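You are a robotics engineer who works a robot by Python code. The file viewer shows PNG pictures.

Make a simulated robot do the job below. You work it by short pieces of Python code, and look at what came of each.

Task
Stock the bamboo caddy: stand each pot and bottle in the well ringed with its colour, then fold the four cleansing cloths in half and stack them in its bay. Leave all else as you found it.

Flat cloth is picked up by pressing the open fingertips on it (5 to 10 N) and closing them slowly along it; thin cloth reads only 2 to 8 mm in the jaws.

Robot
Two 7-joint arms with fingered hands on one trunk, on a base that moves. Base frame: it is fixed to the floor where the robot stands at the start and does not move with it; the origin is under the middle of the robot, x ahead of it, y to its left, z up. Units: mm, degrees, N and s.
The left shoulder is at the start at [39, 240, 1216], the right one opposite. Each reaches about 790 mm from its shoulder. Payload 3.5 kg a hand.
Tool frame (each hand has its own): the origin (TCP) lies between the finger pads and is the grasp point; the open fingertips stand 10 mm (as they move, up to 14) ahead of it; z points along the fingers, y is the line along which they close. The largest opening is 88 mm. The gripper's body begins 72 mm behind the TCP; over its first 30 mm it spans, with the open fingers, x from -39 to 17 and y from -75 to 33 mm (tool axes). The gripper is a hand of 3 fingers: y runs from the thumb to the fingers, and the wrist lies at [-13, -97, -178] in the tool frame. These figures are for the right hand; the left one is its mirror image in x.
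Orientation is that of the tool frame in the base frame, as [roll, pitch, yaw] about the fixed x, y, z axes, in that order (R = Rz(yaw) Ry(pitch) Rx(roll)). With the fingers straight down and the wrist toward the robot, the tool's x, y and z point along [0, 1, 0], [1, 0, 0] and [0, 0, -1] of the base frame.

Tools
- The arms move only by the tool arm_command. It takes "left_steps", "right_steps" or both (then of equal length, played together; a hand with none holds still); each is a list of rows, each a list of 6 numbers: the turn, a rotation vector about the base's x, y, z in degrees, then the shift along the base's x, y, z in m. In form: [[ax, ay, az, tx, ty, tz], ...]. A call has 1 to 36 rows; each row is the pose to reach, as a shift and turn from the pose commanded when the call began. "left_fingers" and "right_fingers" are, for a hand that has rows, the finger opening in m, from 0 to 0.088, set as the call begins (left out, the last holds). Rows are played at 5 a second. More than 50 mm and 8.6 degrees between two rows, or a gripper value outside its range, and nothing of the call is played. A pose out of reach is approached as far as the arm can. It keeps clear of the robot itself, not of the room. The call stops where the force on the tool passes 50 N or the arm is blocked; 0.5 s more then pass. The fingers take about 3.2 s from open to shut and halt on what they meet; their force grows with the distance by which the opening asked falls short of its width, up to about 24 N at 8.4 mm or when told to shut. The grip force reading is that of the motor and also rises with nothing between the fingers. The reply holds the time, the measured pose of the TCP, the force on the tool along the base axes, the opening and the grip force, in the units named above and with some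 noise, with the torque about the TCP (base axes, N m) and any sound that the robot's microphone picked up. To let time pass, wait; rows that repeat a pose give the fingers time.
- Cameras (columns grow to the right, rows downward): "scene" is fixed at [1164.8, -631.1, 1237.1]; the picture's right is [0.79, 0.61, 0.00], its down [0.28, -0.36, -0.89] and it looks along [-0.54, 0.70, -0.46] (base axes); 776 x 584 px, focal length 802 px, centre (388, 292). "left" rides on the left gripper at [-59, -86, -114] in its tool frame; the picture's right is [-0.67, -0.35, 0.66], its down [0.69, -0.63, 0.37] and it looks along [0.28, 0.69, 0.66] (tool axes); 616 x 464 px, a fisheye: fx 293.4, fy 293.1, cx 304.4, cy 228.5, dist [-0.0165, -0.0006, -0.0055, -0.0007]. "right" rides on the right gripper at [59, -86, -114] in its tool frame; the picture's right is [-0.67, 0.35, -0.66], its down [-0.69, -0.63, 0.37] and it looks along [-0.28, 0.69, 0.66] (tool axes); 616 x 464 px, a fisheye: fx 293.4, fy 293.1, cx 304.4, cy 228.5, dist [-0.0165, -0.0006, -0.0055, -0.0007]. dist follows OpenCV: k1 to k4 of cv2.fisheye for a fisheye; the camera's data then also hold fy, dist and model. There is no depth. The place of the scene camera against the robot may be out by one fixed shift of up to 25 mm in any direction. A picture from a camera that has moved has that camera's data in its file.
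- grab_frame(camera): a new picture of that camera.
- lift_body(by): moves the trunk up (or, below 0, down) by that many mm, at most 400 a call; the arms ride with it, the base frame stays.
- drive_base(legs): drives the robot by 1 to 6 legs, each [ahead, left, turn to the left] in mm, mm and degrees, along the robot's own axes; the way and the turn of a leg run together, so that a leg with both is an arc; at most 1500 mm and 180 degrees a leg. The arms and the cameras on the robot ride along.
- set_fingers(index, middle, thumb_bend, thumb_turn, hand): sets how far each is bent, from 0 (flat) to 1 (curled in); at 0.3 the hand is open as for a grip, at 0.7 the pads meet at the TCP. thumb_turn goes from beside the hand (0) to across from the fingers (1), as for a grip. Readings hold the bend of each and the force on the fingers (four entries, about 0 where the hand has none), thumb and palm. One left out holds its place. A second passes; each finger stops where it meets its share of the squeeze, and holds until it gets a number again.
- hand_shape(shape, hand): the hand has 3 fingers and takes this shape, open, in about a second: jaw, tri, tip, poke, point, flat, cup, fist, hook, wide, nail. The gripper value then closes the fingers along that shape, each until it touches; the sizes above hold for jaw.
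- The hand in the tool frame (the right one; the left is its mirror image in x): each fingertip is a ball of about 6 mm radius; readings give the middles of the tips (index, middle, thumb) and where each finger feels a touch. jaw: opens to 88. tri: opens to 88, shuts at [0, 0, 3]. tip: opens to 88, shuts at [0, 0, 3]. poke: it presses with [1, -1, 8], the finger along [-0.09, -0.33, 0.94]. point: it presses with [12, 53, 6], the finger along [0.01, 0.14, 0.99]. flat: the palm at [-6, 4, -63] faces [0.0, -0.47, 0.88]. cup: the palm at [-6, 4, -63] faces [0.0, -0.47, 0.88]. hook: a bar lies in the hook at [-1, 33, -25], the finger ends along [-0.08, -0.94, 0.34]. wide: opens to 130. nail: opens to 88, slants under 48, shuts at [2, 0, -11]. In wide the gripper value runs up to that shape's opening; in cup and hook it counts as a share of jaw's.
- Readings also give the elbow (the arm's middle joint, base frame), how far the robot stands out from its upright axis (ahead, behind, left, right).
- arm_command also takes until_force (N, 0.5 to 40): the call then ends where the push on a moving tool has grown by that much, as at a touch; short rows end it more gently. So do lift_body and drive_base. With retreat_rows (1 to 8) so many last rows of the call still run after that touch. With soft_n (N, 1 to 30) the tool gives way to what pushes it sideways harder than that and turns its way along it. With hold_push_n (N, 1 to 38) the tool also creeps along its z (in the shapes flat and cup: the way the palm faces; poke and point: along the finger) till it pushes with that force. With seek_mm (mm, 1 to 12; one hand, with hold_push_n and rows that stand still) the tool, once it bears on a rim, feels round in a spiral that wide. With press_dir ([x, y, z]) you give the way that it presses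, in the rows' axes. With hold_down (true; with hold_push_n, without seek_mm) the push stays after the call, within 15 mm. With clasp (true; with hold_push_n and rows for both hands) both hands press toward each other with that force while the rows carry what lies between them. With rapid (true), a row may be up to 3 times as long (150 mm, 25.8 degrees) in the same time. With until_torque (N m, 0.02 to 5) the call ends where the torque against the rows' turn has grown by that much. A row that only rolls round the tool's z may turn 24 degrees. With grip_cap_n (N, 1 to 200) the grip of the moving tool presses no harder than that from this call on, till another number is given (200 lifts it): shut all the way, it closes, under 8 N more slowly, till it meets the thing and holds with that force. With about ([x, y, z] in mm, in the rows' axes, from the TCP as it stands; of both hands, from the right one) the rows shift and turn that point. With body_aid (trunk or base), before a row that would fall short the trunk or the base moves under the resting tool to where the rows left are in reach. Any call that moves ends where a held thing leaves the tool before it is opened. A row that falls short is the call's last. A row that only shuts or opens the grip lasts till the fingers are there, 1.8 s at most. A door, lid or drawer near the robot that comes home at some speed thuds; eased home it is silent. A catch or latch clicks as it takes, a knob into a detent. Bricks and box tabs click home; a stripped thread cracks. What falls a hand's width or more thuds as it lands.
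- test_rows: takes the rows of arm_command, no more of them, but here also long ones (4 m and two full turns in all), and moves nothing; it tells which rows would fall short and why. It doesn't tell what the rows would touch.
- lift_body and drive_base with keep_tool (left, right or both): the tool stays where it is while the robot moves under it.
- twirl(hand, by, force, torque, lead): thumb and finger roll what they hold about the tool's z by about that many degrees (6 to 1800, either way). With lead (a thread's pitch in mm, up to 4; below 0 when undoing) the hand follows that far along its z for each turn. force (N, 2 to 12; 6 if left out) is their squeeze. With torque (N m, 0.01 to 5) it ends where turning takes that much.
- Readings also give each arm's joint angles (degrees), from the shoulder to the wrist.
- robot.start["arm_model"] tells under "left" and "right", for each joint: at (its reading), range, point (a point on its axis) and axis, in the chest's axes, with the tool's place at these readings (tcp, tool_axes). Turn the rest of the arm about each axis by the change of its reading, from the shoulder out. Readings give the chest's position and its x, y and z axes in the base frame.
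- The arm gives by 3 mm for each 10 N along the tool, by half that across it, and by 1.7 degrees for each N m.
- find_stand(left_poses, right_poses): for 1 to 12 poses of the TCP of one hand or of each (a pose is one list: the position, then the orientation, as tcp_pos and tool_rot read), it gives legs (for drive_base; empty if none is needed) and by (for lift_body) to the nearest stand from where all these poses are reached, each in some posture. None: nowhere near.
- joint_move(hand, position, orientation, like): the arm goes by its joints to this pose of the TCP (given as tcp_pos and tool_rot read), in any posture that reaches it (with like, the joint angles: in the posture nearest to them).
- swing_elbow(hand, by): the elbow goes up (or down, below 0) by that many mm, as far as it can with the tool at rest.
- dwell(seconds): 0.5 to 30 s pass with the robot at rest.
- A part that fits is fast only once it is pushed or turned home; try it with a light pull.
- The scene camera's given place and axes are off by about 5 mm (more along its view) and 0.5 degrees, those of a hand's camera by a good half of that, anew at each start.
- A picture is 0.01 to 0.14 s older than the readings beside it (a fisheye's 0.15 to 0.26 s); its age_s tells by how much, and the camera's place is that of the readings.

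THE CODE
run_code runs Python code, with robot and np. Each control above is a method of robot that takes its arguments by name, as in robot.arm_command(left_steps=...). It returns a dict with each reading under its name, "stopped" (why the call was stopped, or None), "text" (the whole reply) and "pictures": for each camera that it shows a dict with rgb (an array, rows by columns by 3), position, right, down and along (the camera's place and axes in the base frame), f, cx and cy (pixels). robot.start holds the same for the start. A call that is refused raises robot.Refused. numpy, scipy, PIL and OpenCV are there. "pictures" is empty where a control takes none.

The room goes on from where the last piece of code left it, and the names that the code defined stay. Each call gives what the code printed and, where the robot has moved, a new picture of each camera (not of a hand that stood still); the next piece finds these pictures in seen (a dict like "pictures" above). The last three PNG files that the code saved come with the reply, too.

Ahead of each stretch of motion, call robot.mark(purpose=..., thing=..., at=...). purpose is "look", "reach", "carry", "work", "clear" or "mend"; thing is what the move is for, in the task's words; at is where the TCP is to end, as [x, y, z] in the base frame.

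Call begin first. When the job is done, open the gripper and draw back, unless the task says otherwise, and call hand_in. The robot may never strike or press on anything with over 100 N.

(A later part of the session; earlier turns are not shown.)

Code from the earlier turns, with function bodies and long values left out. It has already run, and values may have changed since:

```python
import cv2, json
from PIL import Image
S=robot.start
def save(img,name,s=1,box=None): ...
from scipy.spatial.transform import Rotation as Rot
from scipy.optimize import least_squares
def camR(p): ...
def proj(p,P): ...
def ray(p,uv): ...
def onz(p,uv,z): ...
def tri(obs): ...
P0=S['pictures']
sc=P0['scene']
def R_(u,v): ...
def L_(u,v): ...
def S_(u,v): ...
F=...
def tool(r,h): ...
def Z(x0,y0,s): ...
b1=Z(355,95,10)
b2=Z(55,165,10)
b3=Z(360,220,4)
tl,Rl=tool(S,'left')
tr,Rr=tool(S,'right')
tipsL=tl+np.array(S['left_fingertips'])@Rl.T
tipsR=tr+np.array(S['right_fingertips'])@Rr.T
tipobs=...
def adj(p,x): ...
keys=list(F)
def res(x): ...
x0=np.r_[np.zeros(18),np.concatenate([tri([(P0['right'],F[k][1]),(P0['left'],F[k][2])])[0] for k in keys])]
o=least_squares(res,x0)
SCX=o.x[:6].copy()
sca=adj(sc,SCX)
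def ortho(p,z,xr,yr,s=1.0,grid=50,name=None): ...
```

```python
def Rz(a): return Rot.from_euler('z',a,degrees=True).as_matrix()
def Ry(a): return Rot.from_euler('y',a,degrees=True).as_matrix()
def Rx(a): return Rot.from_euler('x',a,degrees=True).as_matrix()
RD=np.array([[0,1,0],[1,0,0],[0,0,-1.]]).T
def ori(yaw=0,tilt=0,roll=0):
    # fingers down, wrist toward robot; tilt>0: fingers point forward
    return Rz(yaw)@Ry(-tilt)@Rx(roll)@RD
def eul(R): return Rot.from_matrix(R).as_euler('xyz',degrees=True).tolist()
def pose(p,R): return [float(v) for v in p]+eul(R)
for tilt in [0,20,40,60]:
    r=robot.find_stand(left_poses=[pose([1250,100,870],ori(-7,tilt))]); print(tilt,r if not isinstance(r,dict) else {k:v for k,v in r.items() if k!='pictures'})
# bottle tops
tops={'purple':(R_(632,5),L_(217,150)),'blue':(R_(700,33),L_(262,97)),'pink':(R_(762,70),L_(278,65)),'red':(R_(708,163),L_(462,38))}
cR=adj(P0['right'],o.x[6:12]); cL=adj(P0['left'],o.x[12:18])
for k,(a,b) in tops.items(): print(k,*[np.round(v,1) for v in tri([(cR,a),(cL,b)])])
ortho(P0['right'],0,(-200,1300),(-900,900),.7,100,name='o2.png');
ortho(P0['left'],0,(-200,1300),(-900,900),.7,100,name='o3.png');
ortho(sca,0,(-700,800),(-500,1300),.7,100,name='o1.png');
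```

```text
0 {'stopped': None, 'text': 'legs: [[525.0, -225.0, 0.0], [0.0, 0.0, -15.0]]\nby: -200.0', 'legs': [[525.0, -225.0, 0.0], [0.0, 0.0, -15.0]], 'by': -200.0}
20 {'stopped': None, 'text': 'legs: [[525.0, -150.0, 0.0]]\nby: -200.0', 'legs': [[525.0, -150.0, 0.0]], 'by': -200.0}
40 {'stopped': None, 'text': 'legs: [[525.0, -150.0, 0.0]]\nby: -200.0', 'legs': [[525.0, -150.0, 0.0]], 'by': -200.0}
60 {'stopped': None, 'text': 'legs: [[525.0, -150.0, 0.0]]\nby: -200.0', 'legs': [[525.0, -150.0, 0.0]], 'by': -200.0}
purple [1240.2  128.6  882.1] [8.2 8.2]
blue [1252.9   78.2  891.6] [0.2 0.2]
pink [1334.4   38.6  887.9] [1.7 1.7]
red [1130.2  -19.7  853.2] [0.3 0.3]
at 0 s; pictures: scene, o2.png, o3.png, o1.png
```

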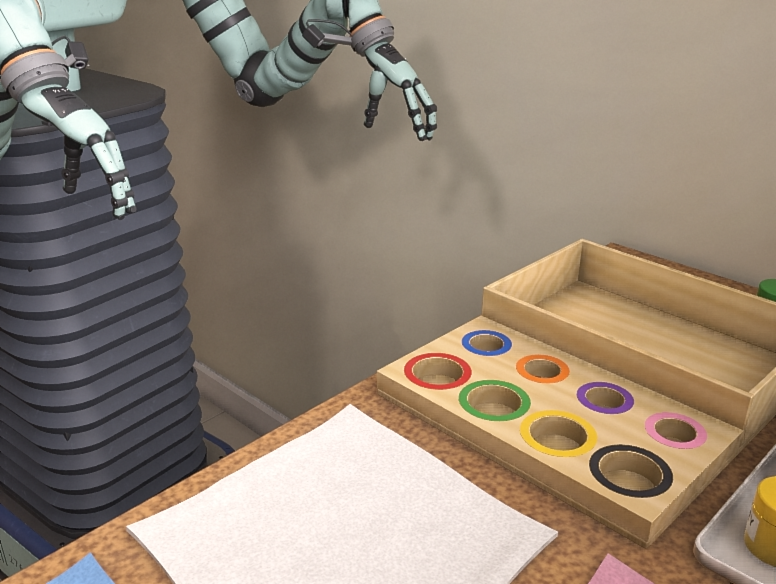

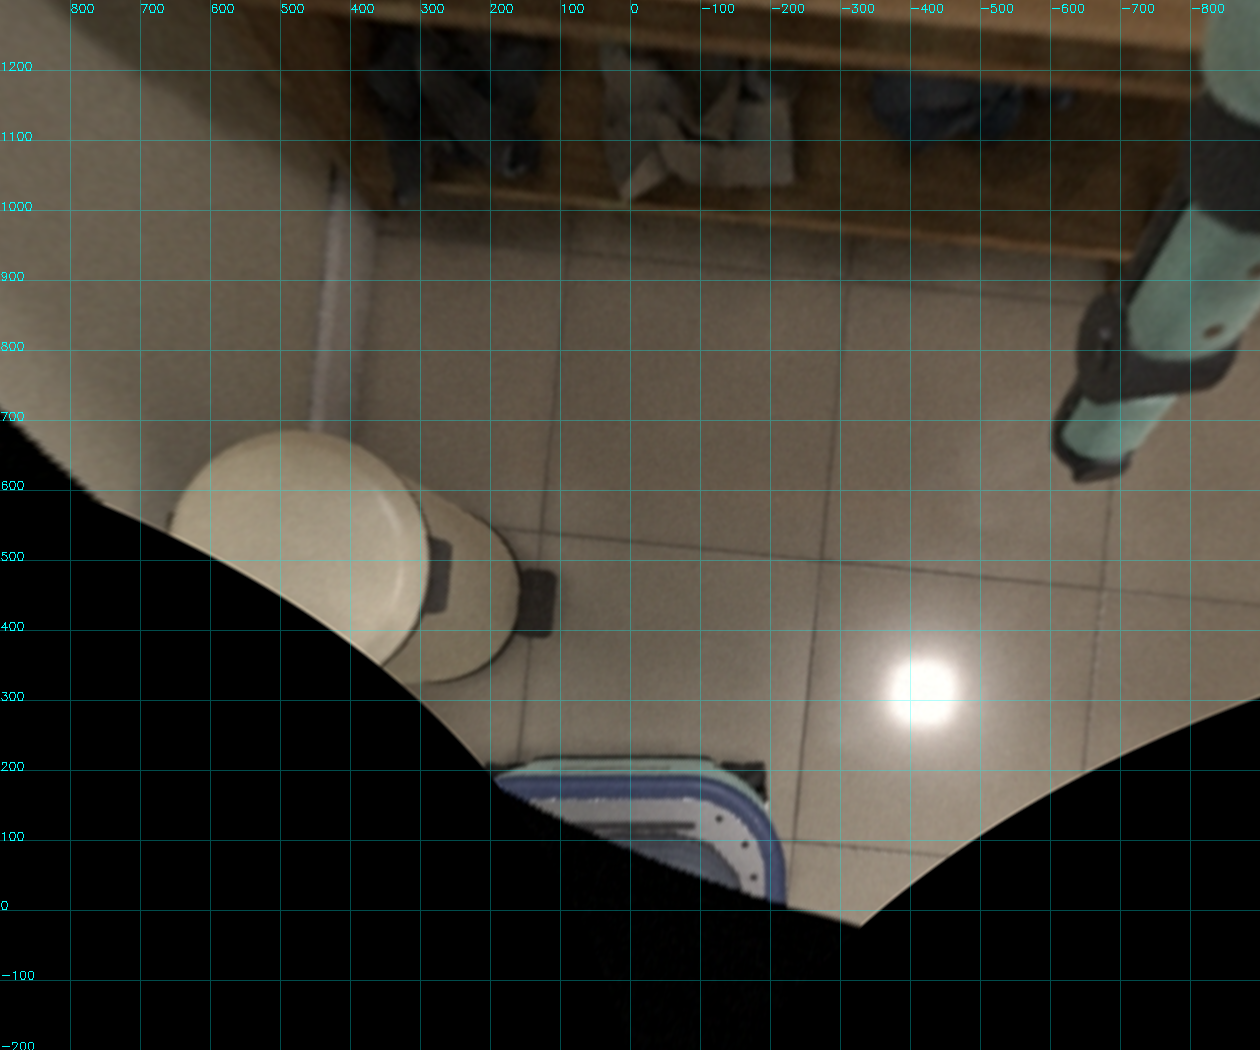

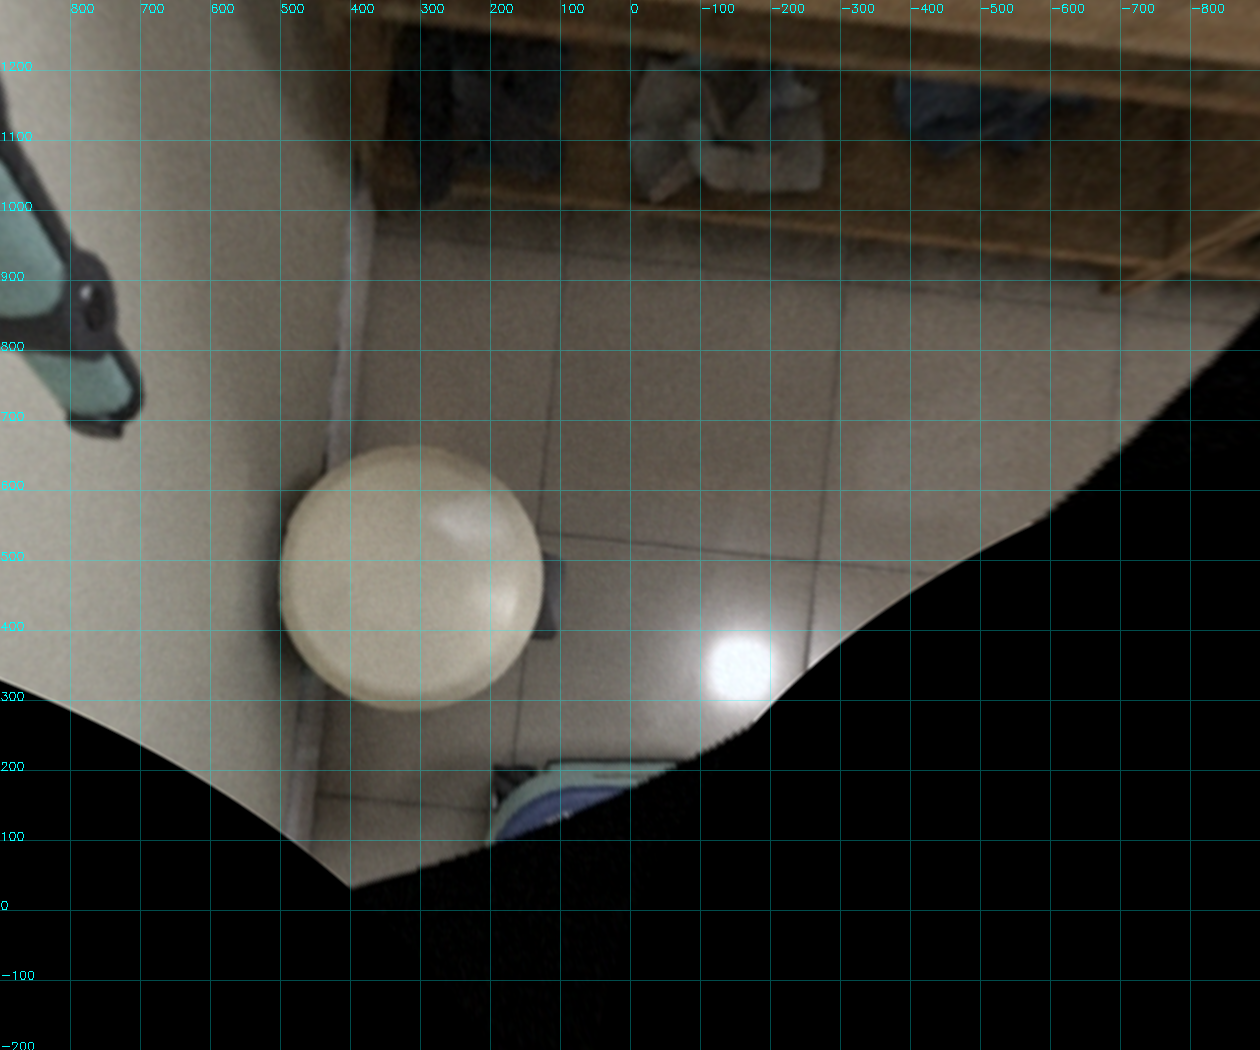

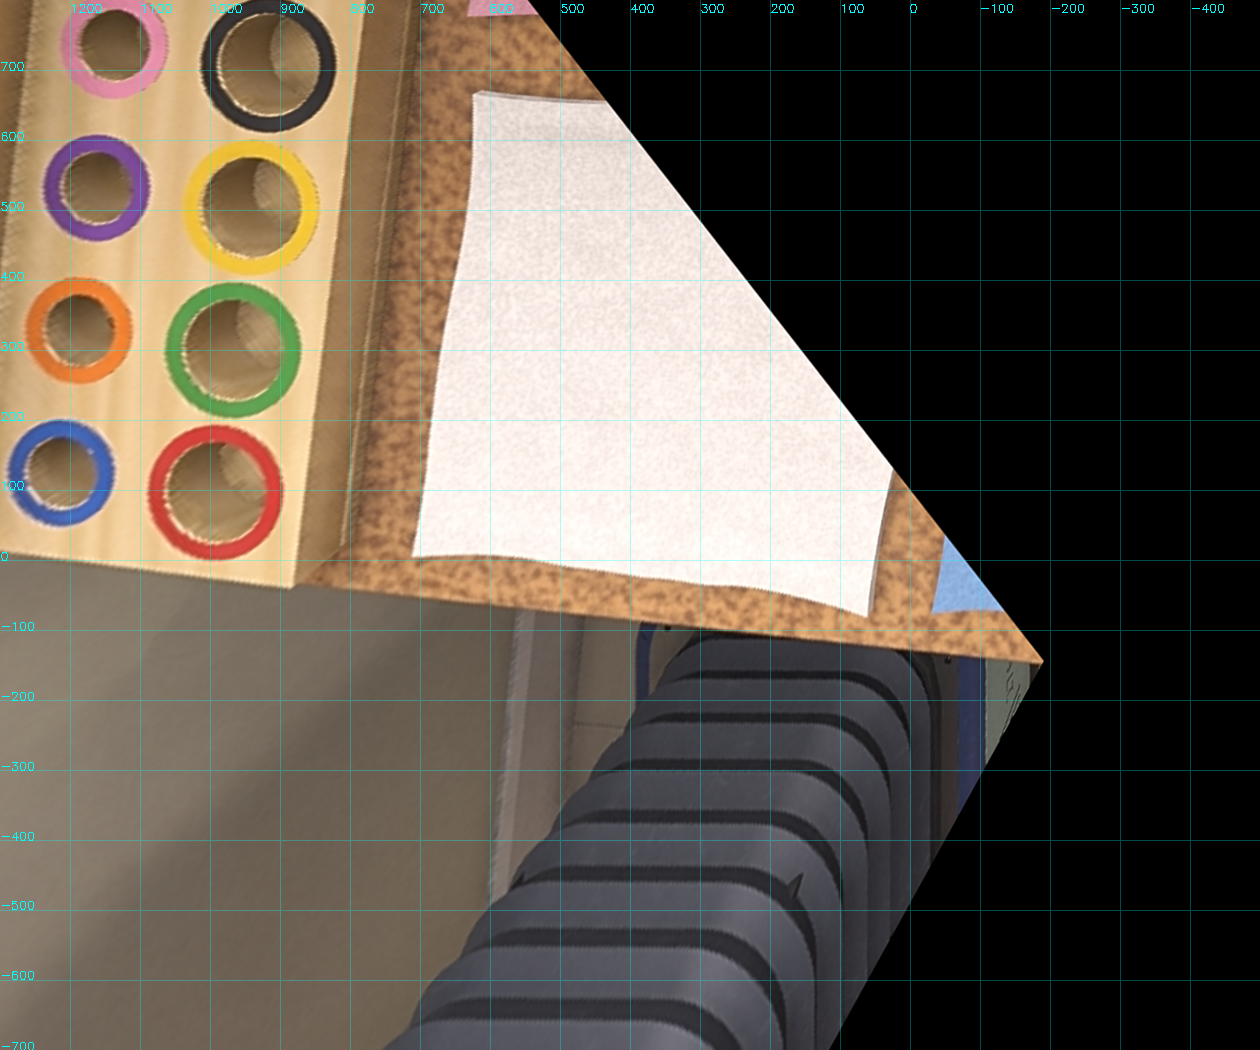

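```python
for k,(a,b) in {'handleL':(R_(300,565),L_(1105,270)),'handleR':(R_(530,827),L_(1285,110)),'hbaseL':(R_(343,533),L_(1050,250)),'hbaseR':(R_(565,795),L_(1243,95))}.items(): print(k,*[np.round(v,1) for v in tri([(cR,a),(cL,b)])])
for z in range(880,1060,30): print(z,np.round(onz(sca,[(165,92),(82,69),(20,130),(90,113)],z)[:,:2]).tolist())
for z in range(100,400,50): print(z,np.round(onz(sca,[(206,455),(70,527),(140,500)],z)[:,:2]).tolist())
for dx in [0.2,0.25,0.3,0.35,0.4,0.5]:
    r=robot.test_rows(left_steps=[[0,0,0,dx,0,-0.05]]); print(dx,r['text'])
save(sc['rgb'],'b1.png',3,(0,0,300,584))
```

```text
handleL [736.6 -70.3 711.5] [0.7 0.7]
handleR [ 722.9 -224.4  712.7] [0.7 0.7]
hbaseL [771.1 -70.5 711.3] [0.3 0.3]
hbaseR [ 753.3 -229.3  711.5] [1. 1.]
880 [[-130.0, 341.0], [-443.0, 364.0], [-101.0, 22.0], [-106.0, 158.0]]
910 [[-24.0, 262.0], [-312.0, 283.0], [2.0, -31.0], [-2.0, 93.0]]
940 [[82.0, 182.0], [-180.0, 202.0], [106.0, -84.0], [102.0, 29.0]]
970 [[188.0, 103.0], [-48.0, 121.0], [210.0, -138.0], [206.0, -35.0]]
1000 [[294.0, 24.0], [83.0, 40.0], [314.0, -191.0], [310.0, -100.0]]
1030 [[400.0, -55.0], [215.0, -42.0], [417.0, -244.0], [414.0, -164.0]]
100 [[-25.0, 253.0], [-65.0, -64.0], [-20.0, 71.0]]
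150 [[27.0, 214.0], [-11.0, -89.0], [32.0, 40.0]]
200 [[79.0, 176.0], [43.0, -113.0], [84.0, 9.0]]
250 [[131.0, 137.0], [97.0, -138.0], [136.0, -21.0]]
300 [[183.0, 99.0], [151.0, -163.0], [188.0, -52.0]]
350 [[235.0, 60.0], [205.0, -188.0], [240.0, -83.0]]
0.2 every row is in reach
left fingertips at the last pose, as now bent (base frame): [[740.0, 260.0, 883.0], [741.0, 274.0, 882.0], [641.0, 264.0, 884.0]]
0.25 left hand would fall short: row 1 (row 1: the arm is stretched; short by 27.0 mm and 0.0 degrees; the last pose is in reach with the trunk moved by -150.0 mm; with body_aid the robot looks for a place from which the rows are in reach)
left fingertips at the last pose, as now bent (base frame): [[790.0, 260.0, 883.0], [791.0, 274.0, 882.0], [691.0, 264.0, 884.0]]
0.3 left hand would fall short: row 1 (row 1: the arm is stretched; short by 76.0 mm and 0.0 degrees; the last pose is in reach with the trunk moved by -250.0 mm; with body_aid the robot looks for a place from which the rows are in reach)
left fingertips at the last pose, as now bent (base frame): [[840.0, 260.0, 883.0], [841.0, 274.0, 882.0], [741.0, 264.0, 884.0]]
0.35 left hand would fall short: row 1 (row 1: the arm is stretched; short by 124.0 mm and 0.0 degrees; no clear posture reaches the last pose from here; it does with the base 100.0 mm ahead and 0.0 to the left and the trunk moved by -150.0; with body_aid the robot looks for a place from which the rows are in reach)
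left fingertips at the last pose, as now bent (base frame): [[890.0, 260.0, 883.0], [891.0, 274.0, 882.0], [791.0, 264.0, 884.0]]
0.4 left hand would fall short: row 1 (row 1: the arm is stretched; short by 174.0 mm and 0.0 degrees; no clear posture reaches the last pose from here; it does with the base 200.0 mm ahead and 0.0 to the left and the trunk moved by -150.0; with body_aid the robot looks for a place from which the rows are in reach)
left fingertips at the last pose, as now bent (base frame): [[940.0, 260.0, 883.0], [941.0, 274.0, 882.0], [841.0, 264.0, 884.0]]
0.5 left hand would fall short: row 1 (row 1: the arm is stretched; short by 272.0 mm and 0.0 degrees; no clear posture reaches the last pose from here; it does with the base 300.0 mm ahead and 0.0 to the left and the trunk moved by -150.0; with body_aid the robot looks for a place from which the rows are in reach)
left fingertips at the last pose, as now bent (base frame): [[1040.0, 260.0, 883.0], [1041.0, 274.0, 882.0], [941.0, 264.0, 884.0]]
at 0 s; pictures: scene, b1.png
```

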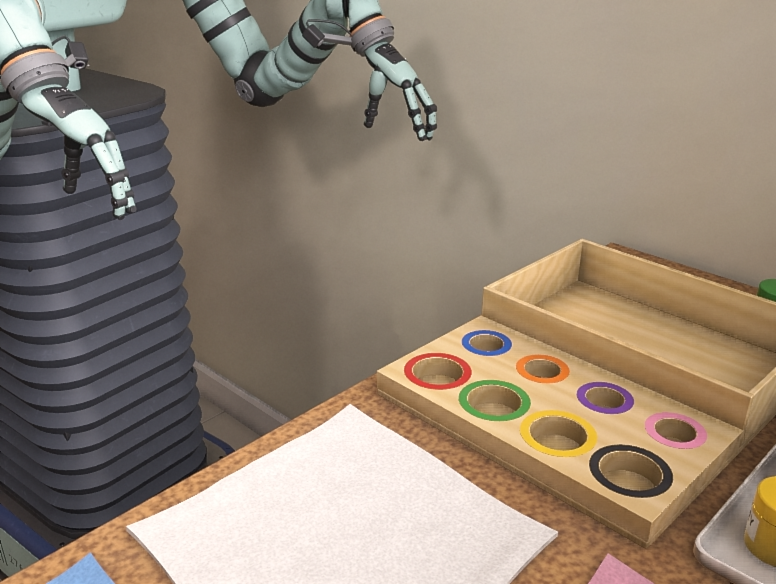

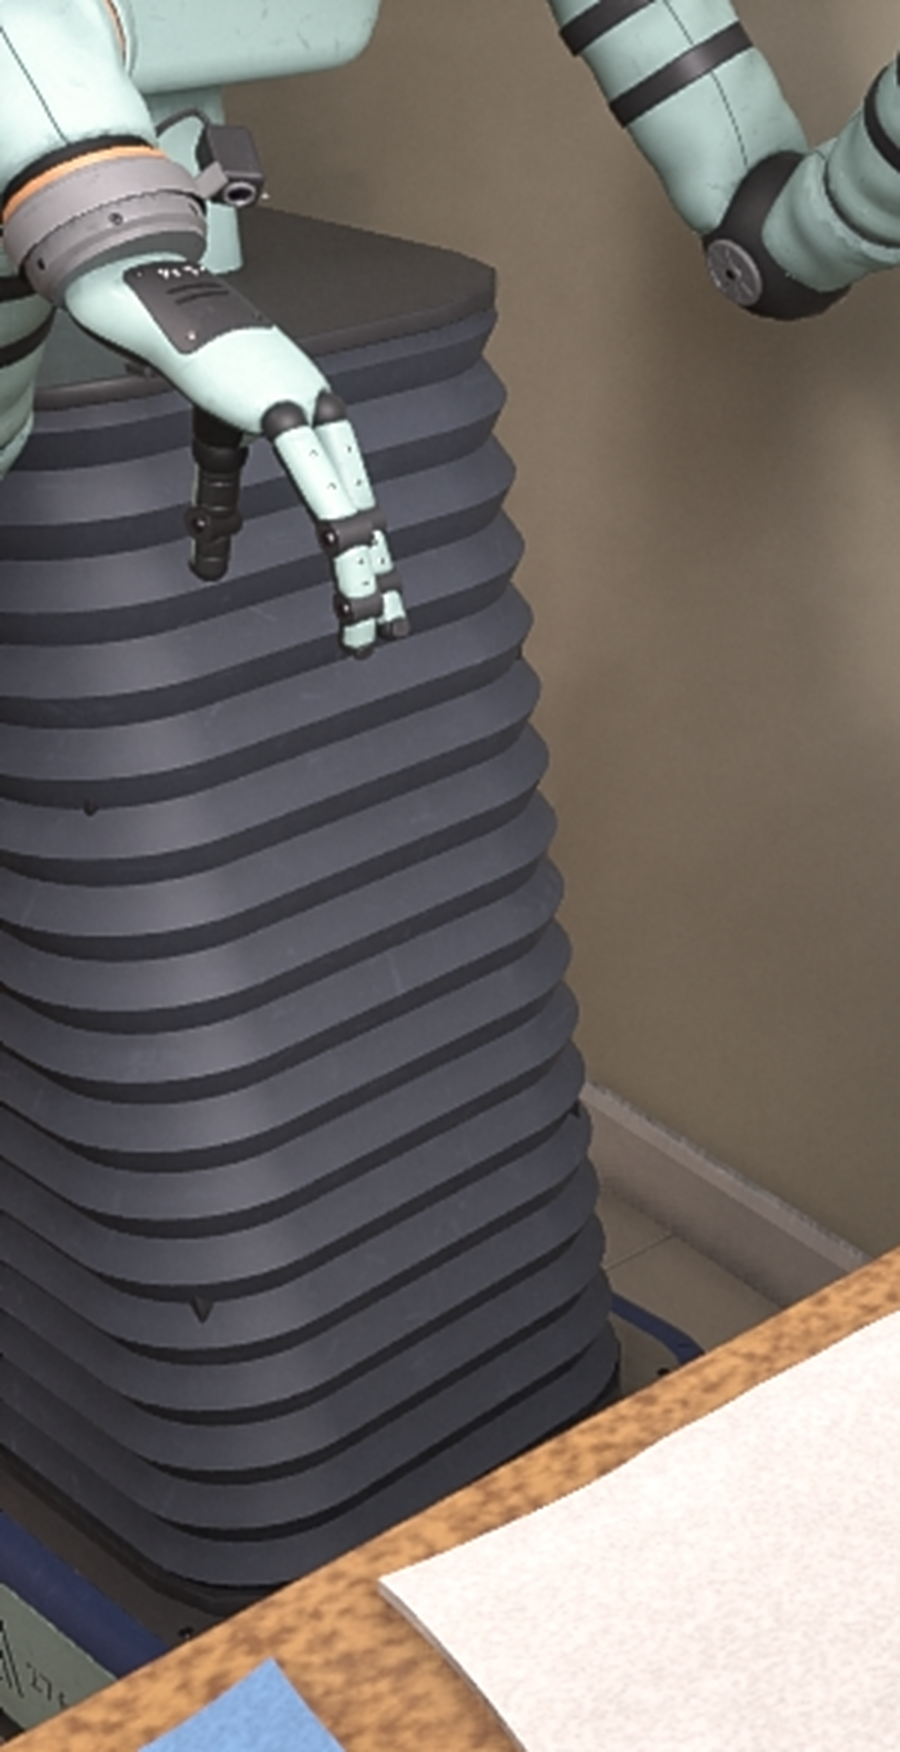

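```python
TH=-6.5
CR=Rz(TH)
def W(p): return np.asarray(p,float)@CR.T   # counter frame -> base
def C(p): return np.asarray(p,float)@CR     # base -> counter frame
LOG=[]
def st(r,keys=('tcp_pos','tool_rot','wrist_force','gripper_width','grip_force','joint angles','elbow')):
    global last
    last=r; LOG.append(r)
    print('t',r.get('t'),'stopped',r['stopped'],'base',r.get('robot x, y, heading'),'chest',r.get('chest position'))
    for h in ['left','right']:
        if h+'_tcp_pos' in r: print(' ',h,'uv',np.round(C(r[h+'_tcp_pos']),1).tolist(),{k:r.get(h+'_'+k) for k in keys})
    for k in r:
        if 'sound' in k or 'heard' in k: print(k,r[k])
robot.mark(purpose='reach',thing='pots and bottles on the counter',at=W([1035,166,934]).round().tolist())
r=robot.drive_base(legs=[[170,-110,-6.4],[367,0,0]])
st(r); print(r['text']); print(C([*r['robot x, y, heading'][:2],0]))
```

```text
t 4.0 stopped None base [521.8, -157.2, -5.9] chest [518.1, -156.7, 1216.7]
  left uv [1028.9, 171.0, 933.4] {'tcp_pos': [1041.6, 53.4, 933.4], 'tool_rot': [-179.8, 0.2, 84.0], 'wrist_force': [-2.1, -0.6, -0.4], 'gripper_width': 87.6, 'grip_force': 0.0, 'joint angles': [22.3, 17.3, 2.4, 113.3, 51.8, -114.7, 48.2], 'elbow': [717.0, 144.0, 951.0]}
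  right uv [981.2, -283.3, 949.4] {'tcp_pos': [942.8, -392.6, 949.4], 'tool_rot': [-179.8, 0.0, 84.0], 'wrist_force': [-0.7, 2.1, 0.1], 'gripper_width': 87.6, 'grip_force': 0.0, 'joint angles': [18.9, -7.6, 2.5, 125.9, 36.5, -127.8, 42.9], 'elbow': [635.0, -365.0, 932.0]}
t: 4.0
left_tcp_pos: [1041.6, 53.4, 933.4]
left_tool_rot: [-179.8, 0.2, 84.0]
left_wrist_force: [-2.1, -0.6, -0.4]
left_moment: [-0.07, -0.13, 0.17]
left_gripper_width: 87.6
left_grip_force: 0.0
left_shape: jaw
left_bend: [0.3, 0.3, 0.3, 0.97]
left_finger forces: [0.0, 0.0, 0.0, 0.0, 0.0, 0.0]
left_fingertips: [[-5.2, 48.6, 2.3], [9.0, 50.0, 2.5], [0.3, -50.0, 1.2]]
left_joint angles: [22.3, 17.3, 2.4, 113.3, 51.8, -114.7, 48.2]
left_elbow: [717.0, 144.0, 951.0]
right_tcp_pos: [942.8, -392.6, 949.4]
right_tool_rot: [-179.8, 0.0, 84.0]
right_wrist_force: [-0.7, 2.1, 0.1]
right_moment: [-0.16, -0.09, -0.08]
right_gripper_width: 87.6
right_grip_force: 0.0
right_shape: jaw
right_bend: [0.3, 0.3, 0.3, 0.97]
right_finger forces: [0.1, 0.1, 0.0, 0.1, 0.0, 0.1]
right_fingertips: [[4.2, 48.0, 1.7], [-8.8, 51.0, 2.7], [0.2, -50.0, 1.4]]
right_joint angles: [18.9, -7.6, 2.5, 125.9, 36.5, -127.8, 42.9]
right_elbow: [635.0, -365.0, 932.0]
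trunk travel left (down, up): [-292.0, 162.0]
robot x, y, heading: [521.8, -157.2, -5.9]
stands out: [560.0, 260.0, 380.0, 300.0]
chest position: [518.1, -156.7, 1216.7]
chest axes: [[0.9916, -0.1054, -0.0745], [0.1057, 0.9944, -0.0004], [0.0742, -0.0074, 0.9972]]
[536.2413395  -97.12005877   0.        ]
at 4 s; pictures: scene, right, left
```

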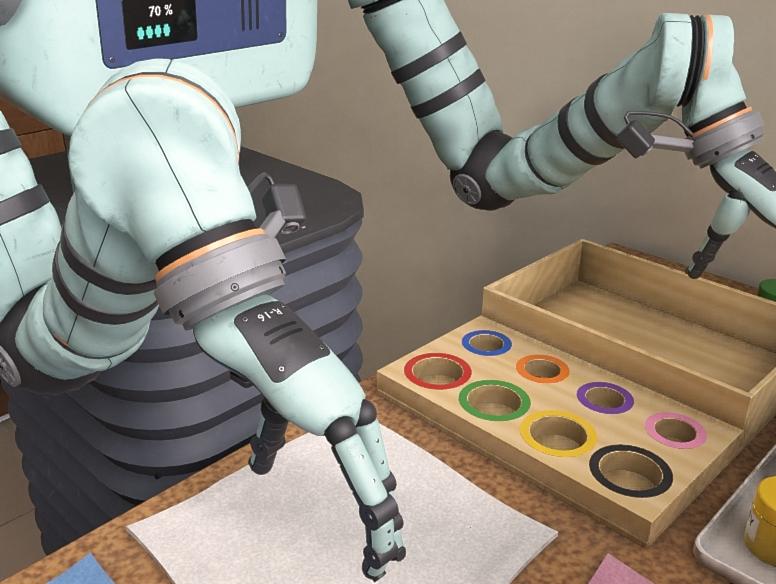

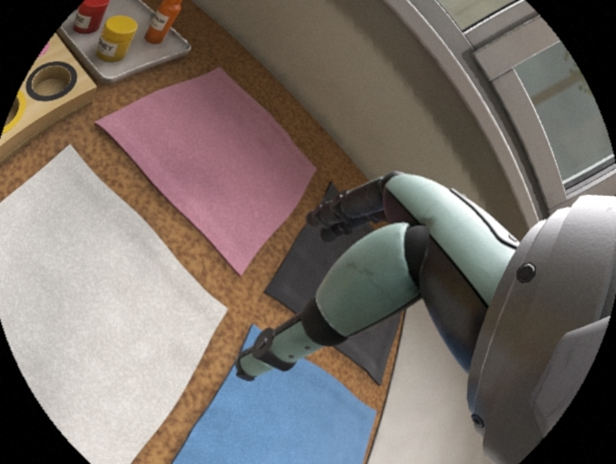

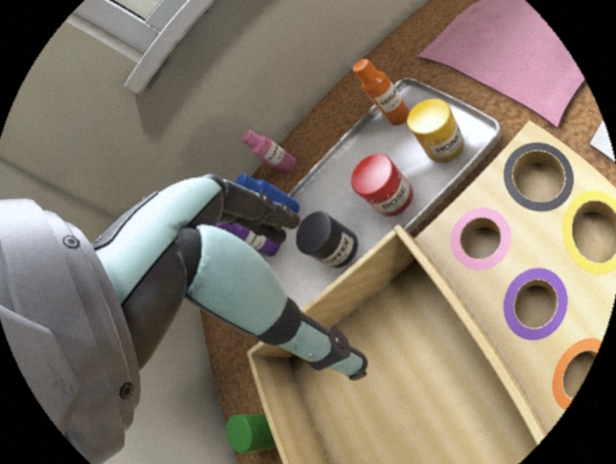

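```python
P1=dict(seen); r1=last
def avg(cam,n=5):
    ps=[robot.grab_frame(camera=cam)['pictures'][cam] for _ in range(n)]
    q=dict(ps[-1]); q['rgb']=np.mean([p['rgb'].astype(float) for p in ps],0).round().astype(np.uint8)
    for k in ['position','right','down','along']: q[k]=np.mean([p[k] for p in ps],0)
    return q
P1={k:avg(k) for k in ['scene','left','right']}
save(P1['left']['rgb'],'c1.png',5,(210,40,516,290))
save(P1['right']['rgb'],'c2.png',6,(0,0,240,170))
save(P1['left']['rgb'],'c3.png',4,(200,100,616,464))
```

```text
at 4 s; pictures: c1.png, c2.png, c3.png
```

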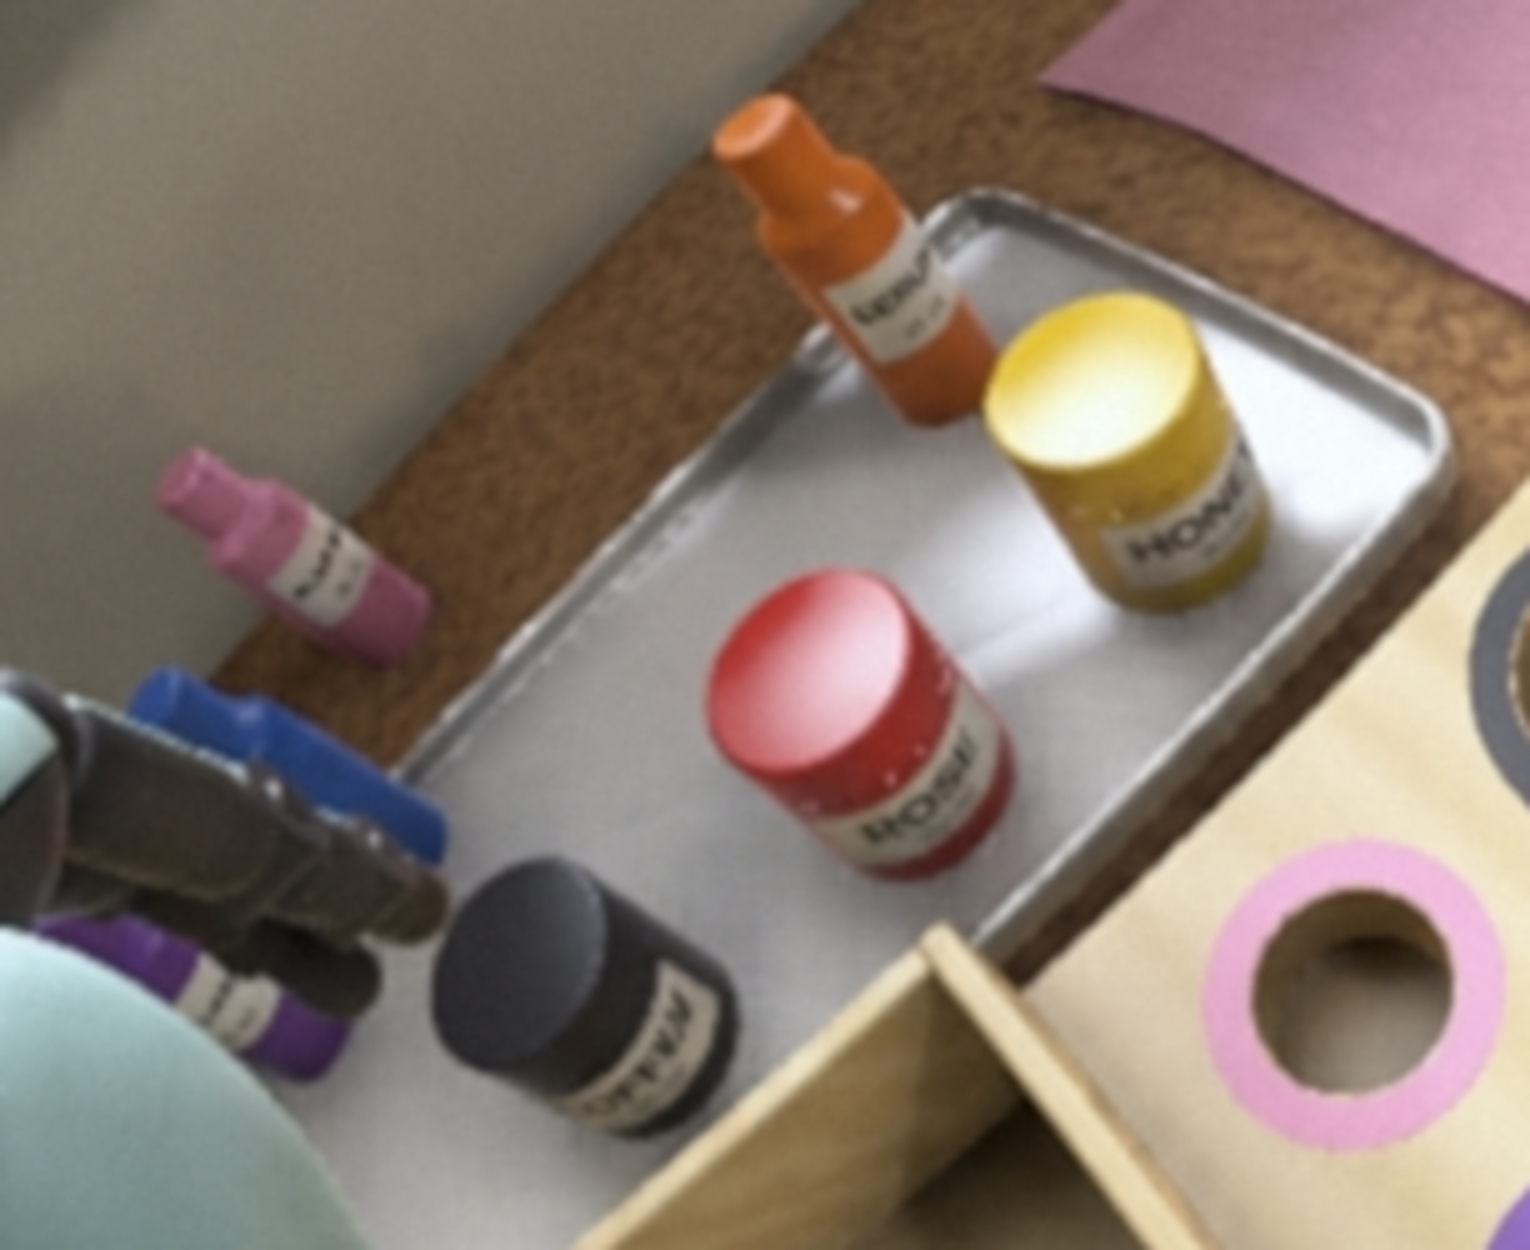

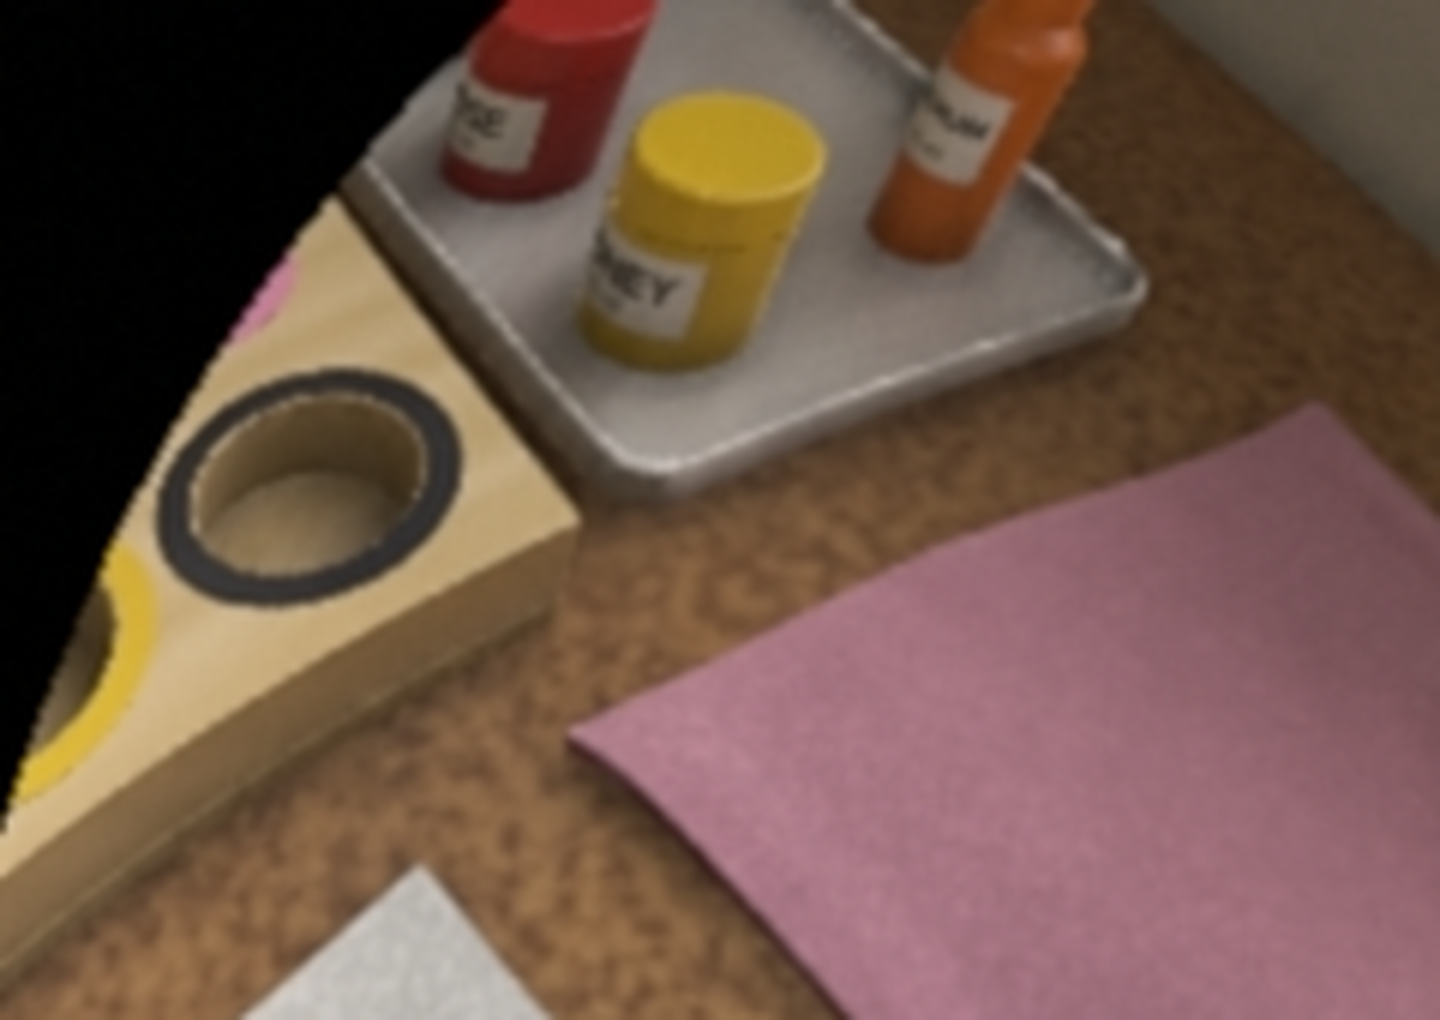

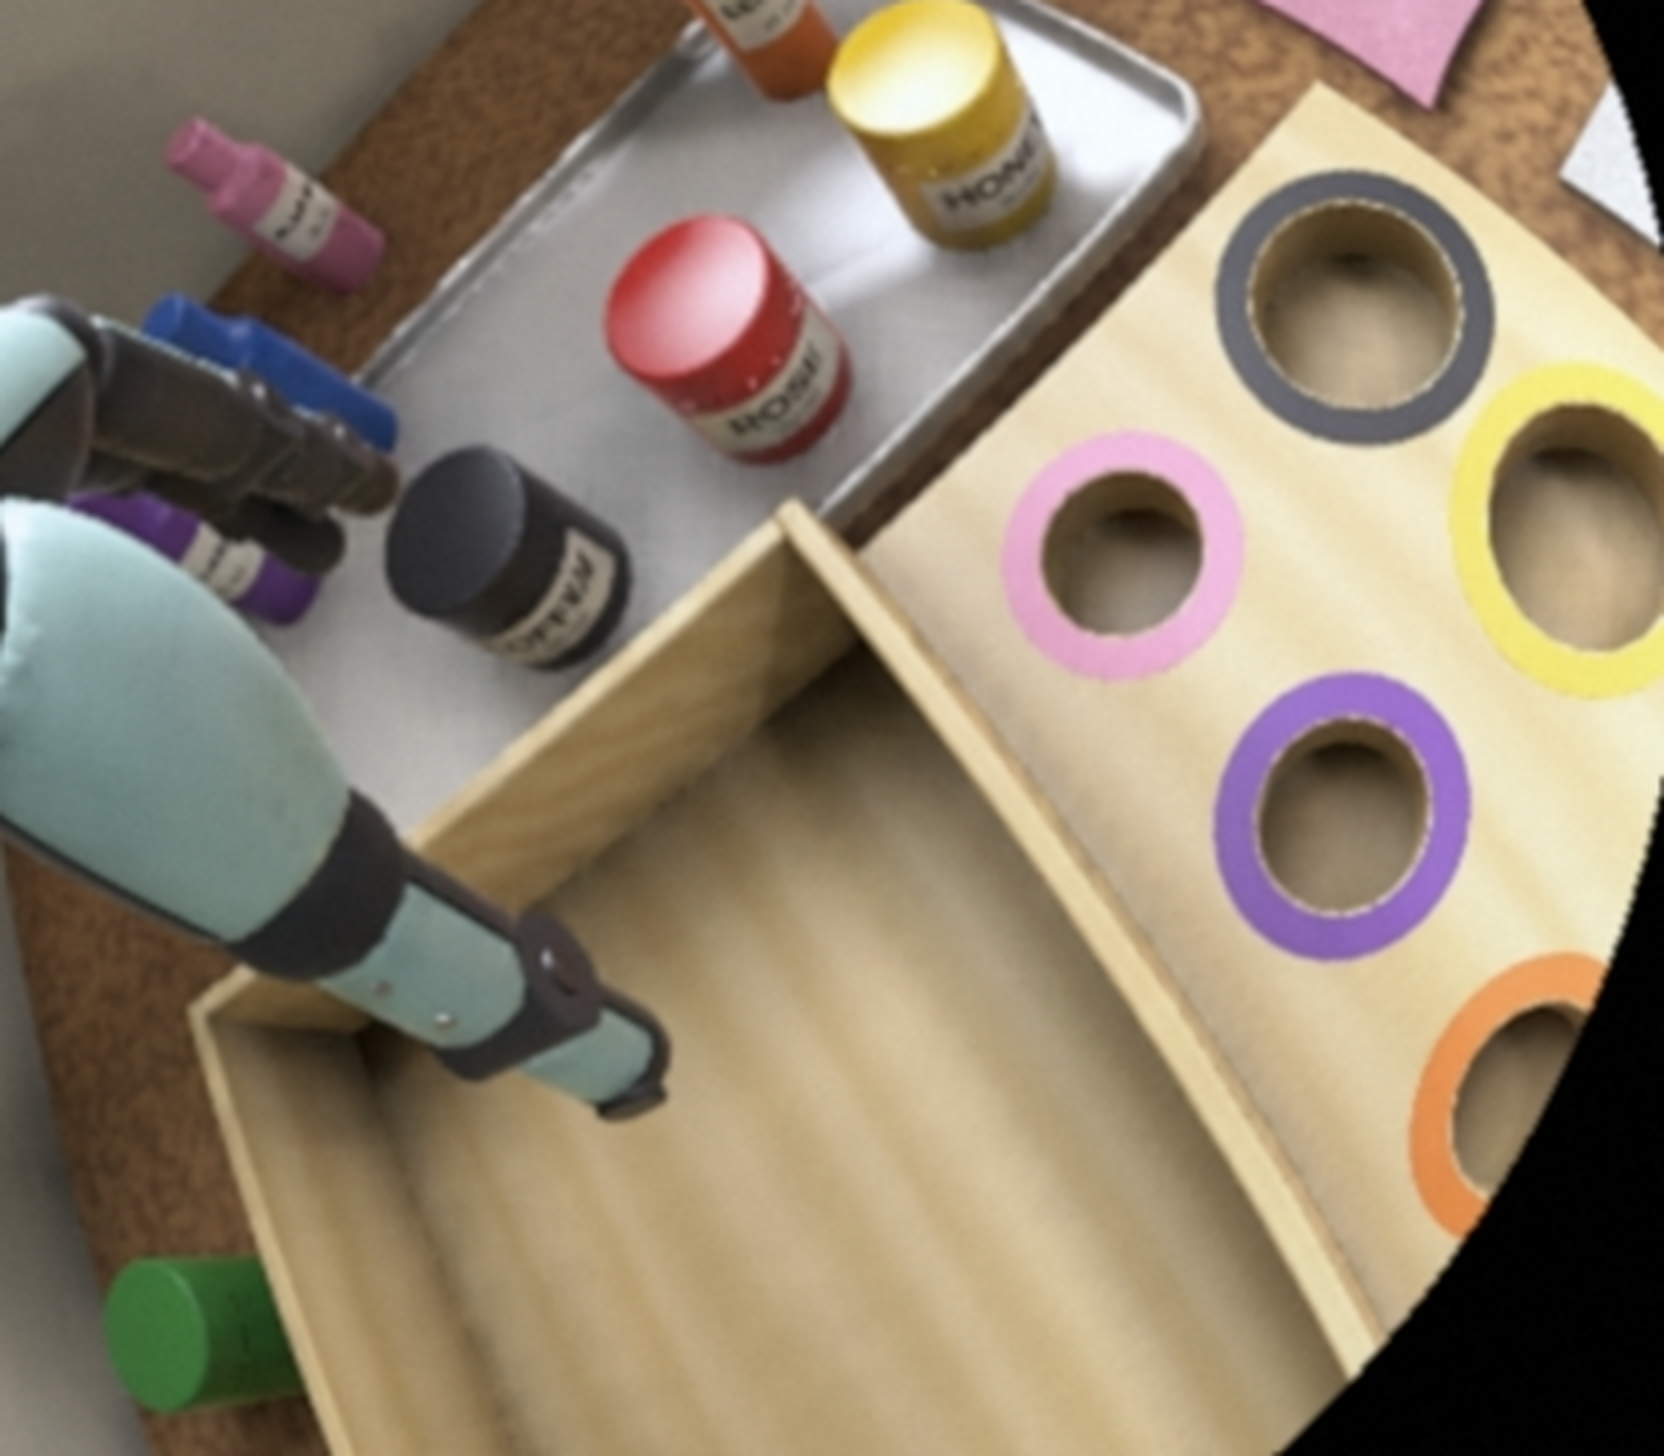

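```python
from scipy.ndimage import map_coordinates
CAL={'scene':np.zeros(6),'left':np.zeros(6),'right':np.zeros(6)}
def fix(p,cam,x=None):
    x=CAL[cam] if x is None else x
    if cam=='scene': return adj(p,x)
    M=camR(p).T
    return adj(p,np.r_[M@x[:3],M@x[3:6]])
CAL['scene']=SCX.copy()
def samp(img,uv): return np.stack([map_coordinates(img[...,c].astype(float),[uv[...,1],uv[...,0]],order=1,mode='nearest') for c in range(3)],-1)
def valid(p,uv,m=3):
    h,w=p['rgb'].shape[:2]; ok=(uv[:,0]>m)&(uv[:,0]<w-1-m)&(uv[:,1]>m)&(uv[:,1]<h-1-m)
    if p.get('model')=='fisheye': ok&=np.hypot(uv[:,0]-p['cx'],uv[:,1]-p['cy'])<312-m
    return ok
def edges(p,uv,nrm,L=3.5,minc=25):
    # strongest colour step along the normal, sub-pixel
    ts=np.arange(-L,L+.01,.25); pts=uv[:,None,:]+ts[None,:,None]*nrm[:,None,:]
    c=samp(p['rgb'],pts); g=np.linalg.norm(c[:,4:]-c[:,:-4],axis=2); tm=ts[2:-2]
    g=g*np.exp(-.5*(tm/(L*1.2))**2)
    out=[];keep=[]
    for i in range(len(uv)):
        j=g[i].argmax(); w=np.clip(g[i]-.6*g[i,j],0,None)*(abs(tm-tm[j])<1.6)
        out.append(uv[i]+nrm[i]*(w@tm/max(w.sum(),1e-6))); keep.append(g[i,j]>minc*.5 and 0<j<len(tm)-1)
    return np.array(out),np.array(keep)&valid(p,uv,int(L)+1)
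def circ(c,r,n=48):
    a=np.arange(n)*2*np.pi/n; return np.c_[c[0]+r*np.cos(a),c[1]+r*np.sin(a),np.full(n,c[2])]
def ring_pts(p,c,r,L=3.5):
    uv=proj(p,circ(c,r)); n=proj(p,circ(c,r+1))-uv; t=np.roll(uv,-1,0)-np.roll(uv,1,0); nn=np.c_[t[:,1],-t[:,0]]; nn/=np.linalg.norm(nn,axis=1)[:,None]+1e-9
    e,k=edges(p,uv,nn,L); return e[k]
WN=['blue','orange','purple','pink','red','green','yellow','black']
sp={'blue':(507,491),'orange':(731,595),'purple':(981,711),'pink':(1264,841),'red':(311,605),'green':(539,722),'yellow':(794,854),'black':(1084,1003)}
WELL={k:onz(sca,b3(*sp[k]),827.7)[0] for k in WN}
RO={k:(25 if i<4 else 32) for i,k in enumerate(WN)}
def overlay(p,polys,name,s=3,box=None,pts=None):
    im=Image.fromarray(p['rgb']); box=box or (0,0,im.width,im.height); im=im.crop(box); im=np.array(im.resize((im.width*s,im.height*s),Image.LANCZOS))
    for P in polys:
        uv=(proj(p,P)-box[:2]+.5)*s-.5
        for q in uv:
            if abs(q).max()<5000: cv2.circle(im,(int(round(q[0])),int(round(q[1]))),1,(0,255,255),-1)
    if pts is not None:
        for q in (np.asarray(pts)-box[:2]+.5)*s-.5: cv2.circle(im,(int(round(q[0])),int(round(q[1]))),1,(255,0,0),-1)
    if name: save(im,name)
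    return im
for cam,box in [('scene',(360,300,776,560)),('left',(380,100,616,464)),('right',(0,20,200,200))]:
    p=fix(P1[cam],cam); overlay(p,[circ(WELL[k],RO[k]) for k in WN],'d_'+cam+'.png',3,box)
print({k:np.round(C(v),1).tolist() for k,v in WELL.items()})
```

```text
{'blue': [816.0, 81.8, 827.7], 'orange': [885.3, 81.0, 827.7], 'purple': [954.4, 80.3, 827.7], 'pink': [1023.7, 79.9, 827.7], 'red': [815.7, 6.1, 827.7], 'green': [884.9, 5.7, 827.7], 'yellow': [954.0, 4.9, 827.7], 'black': [1023.0, 4.4, 827.7]}
at 4 s; pictures: d_scene.png, d_left.png, d_right.png
```

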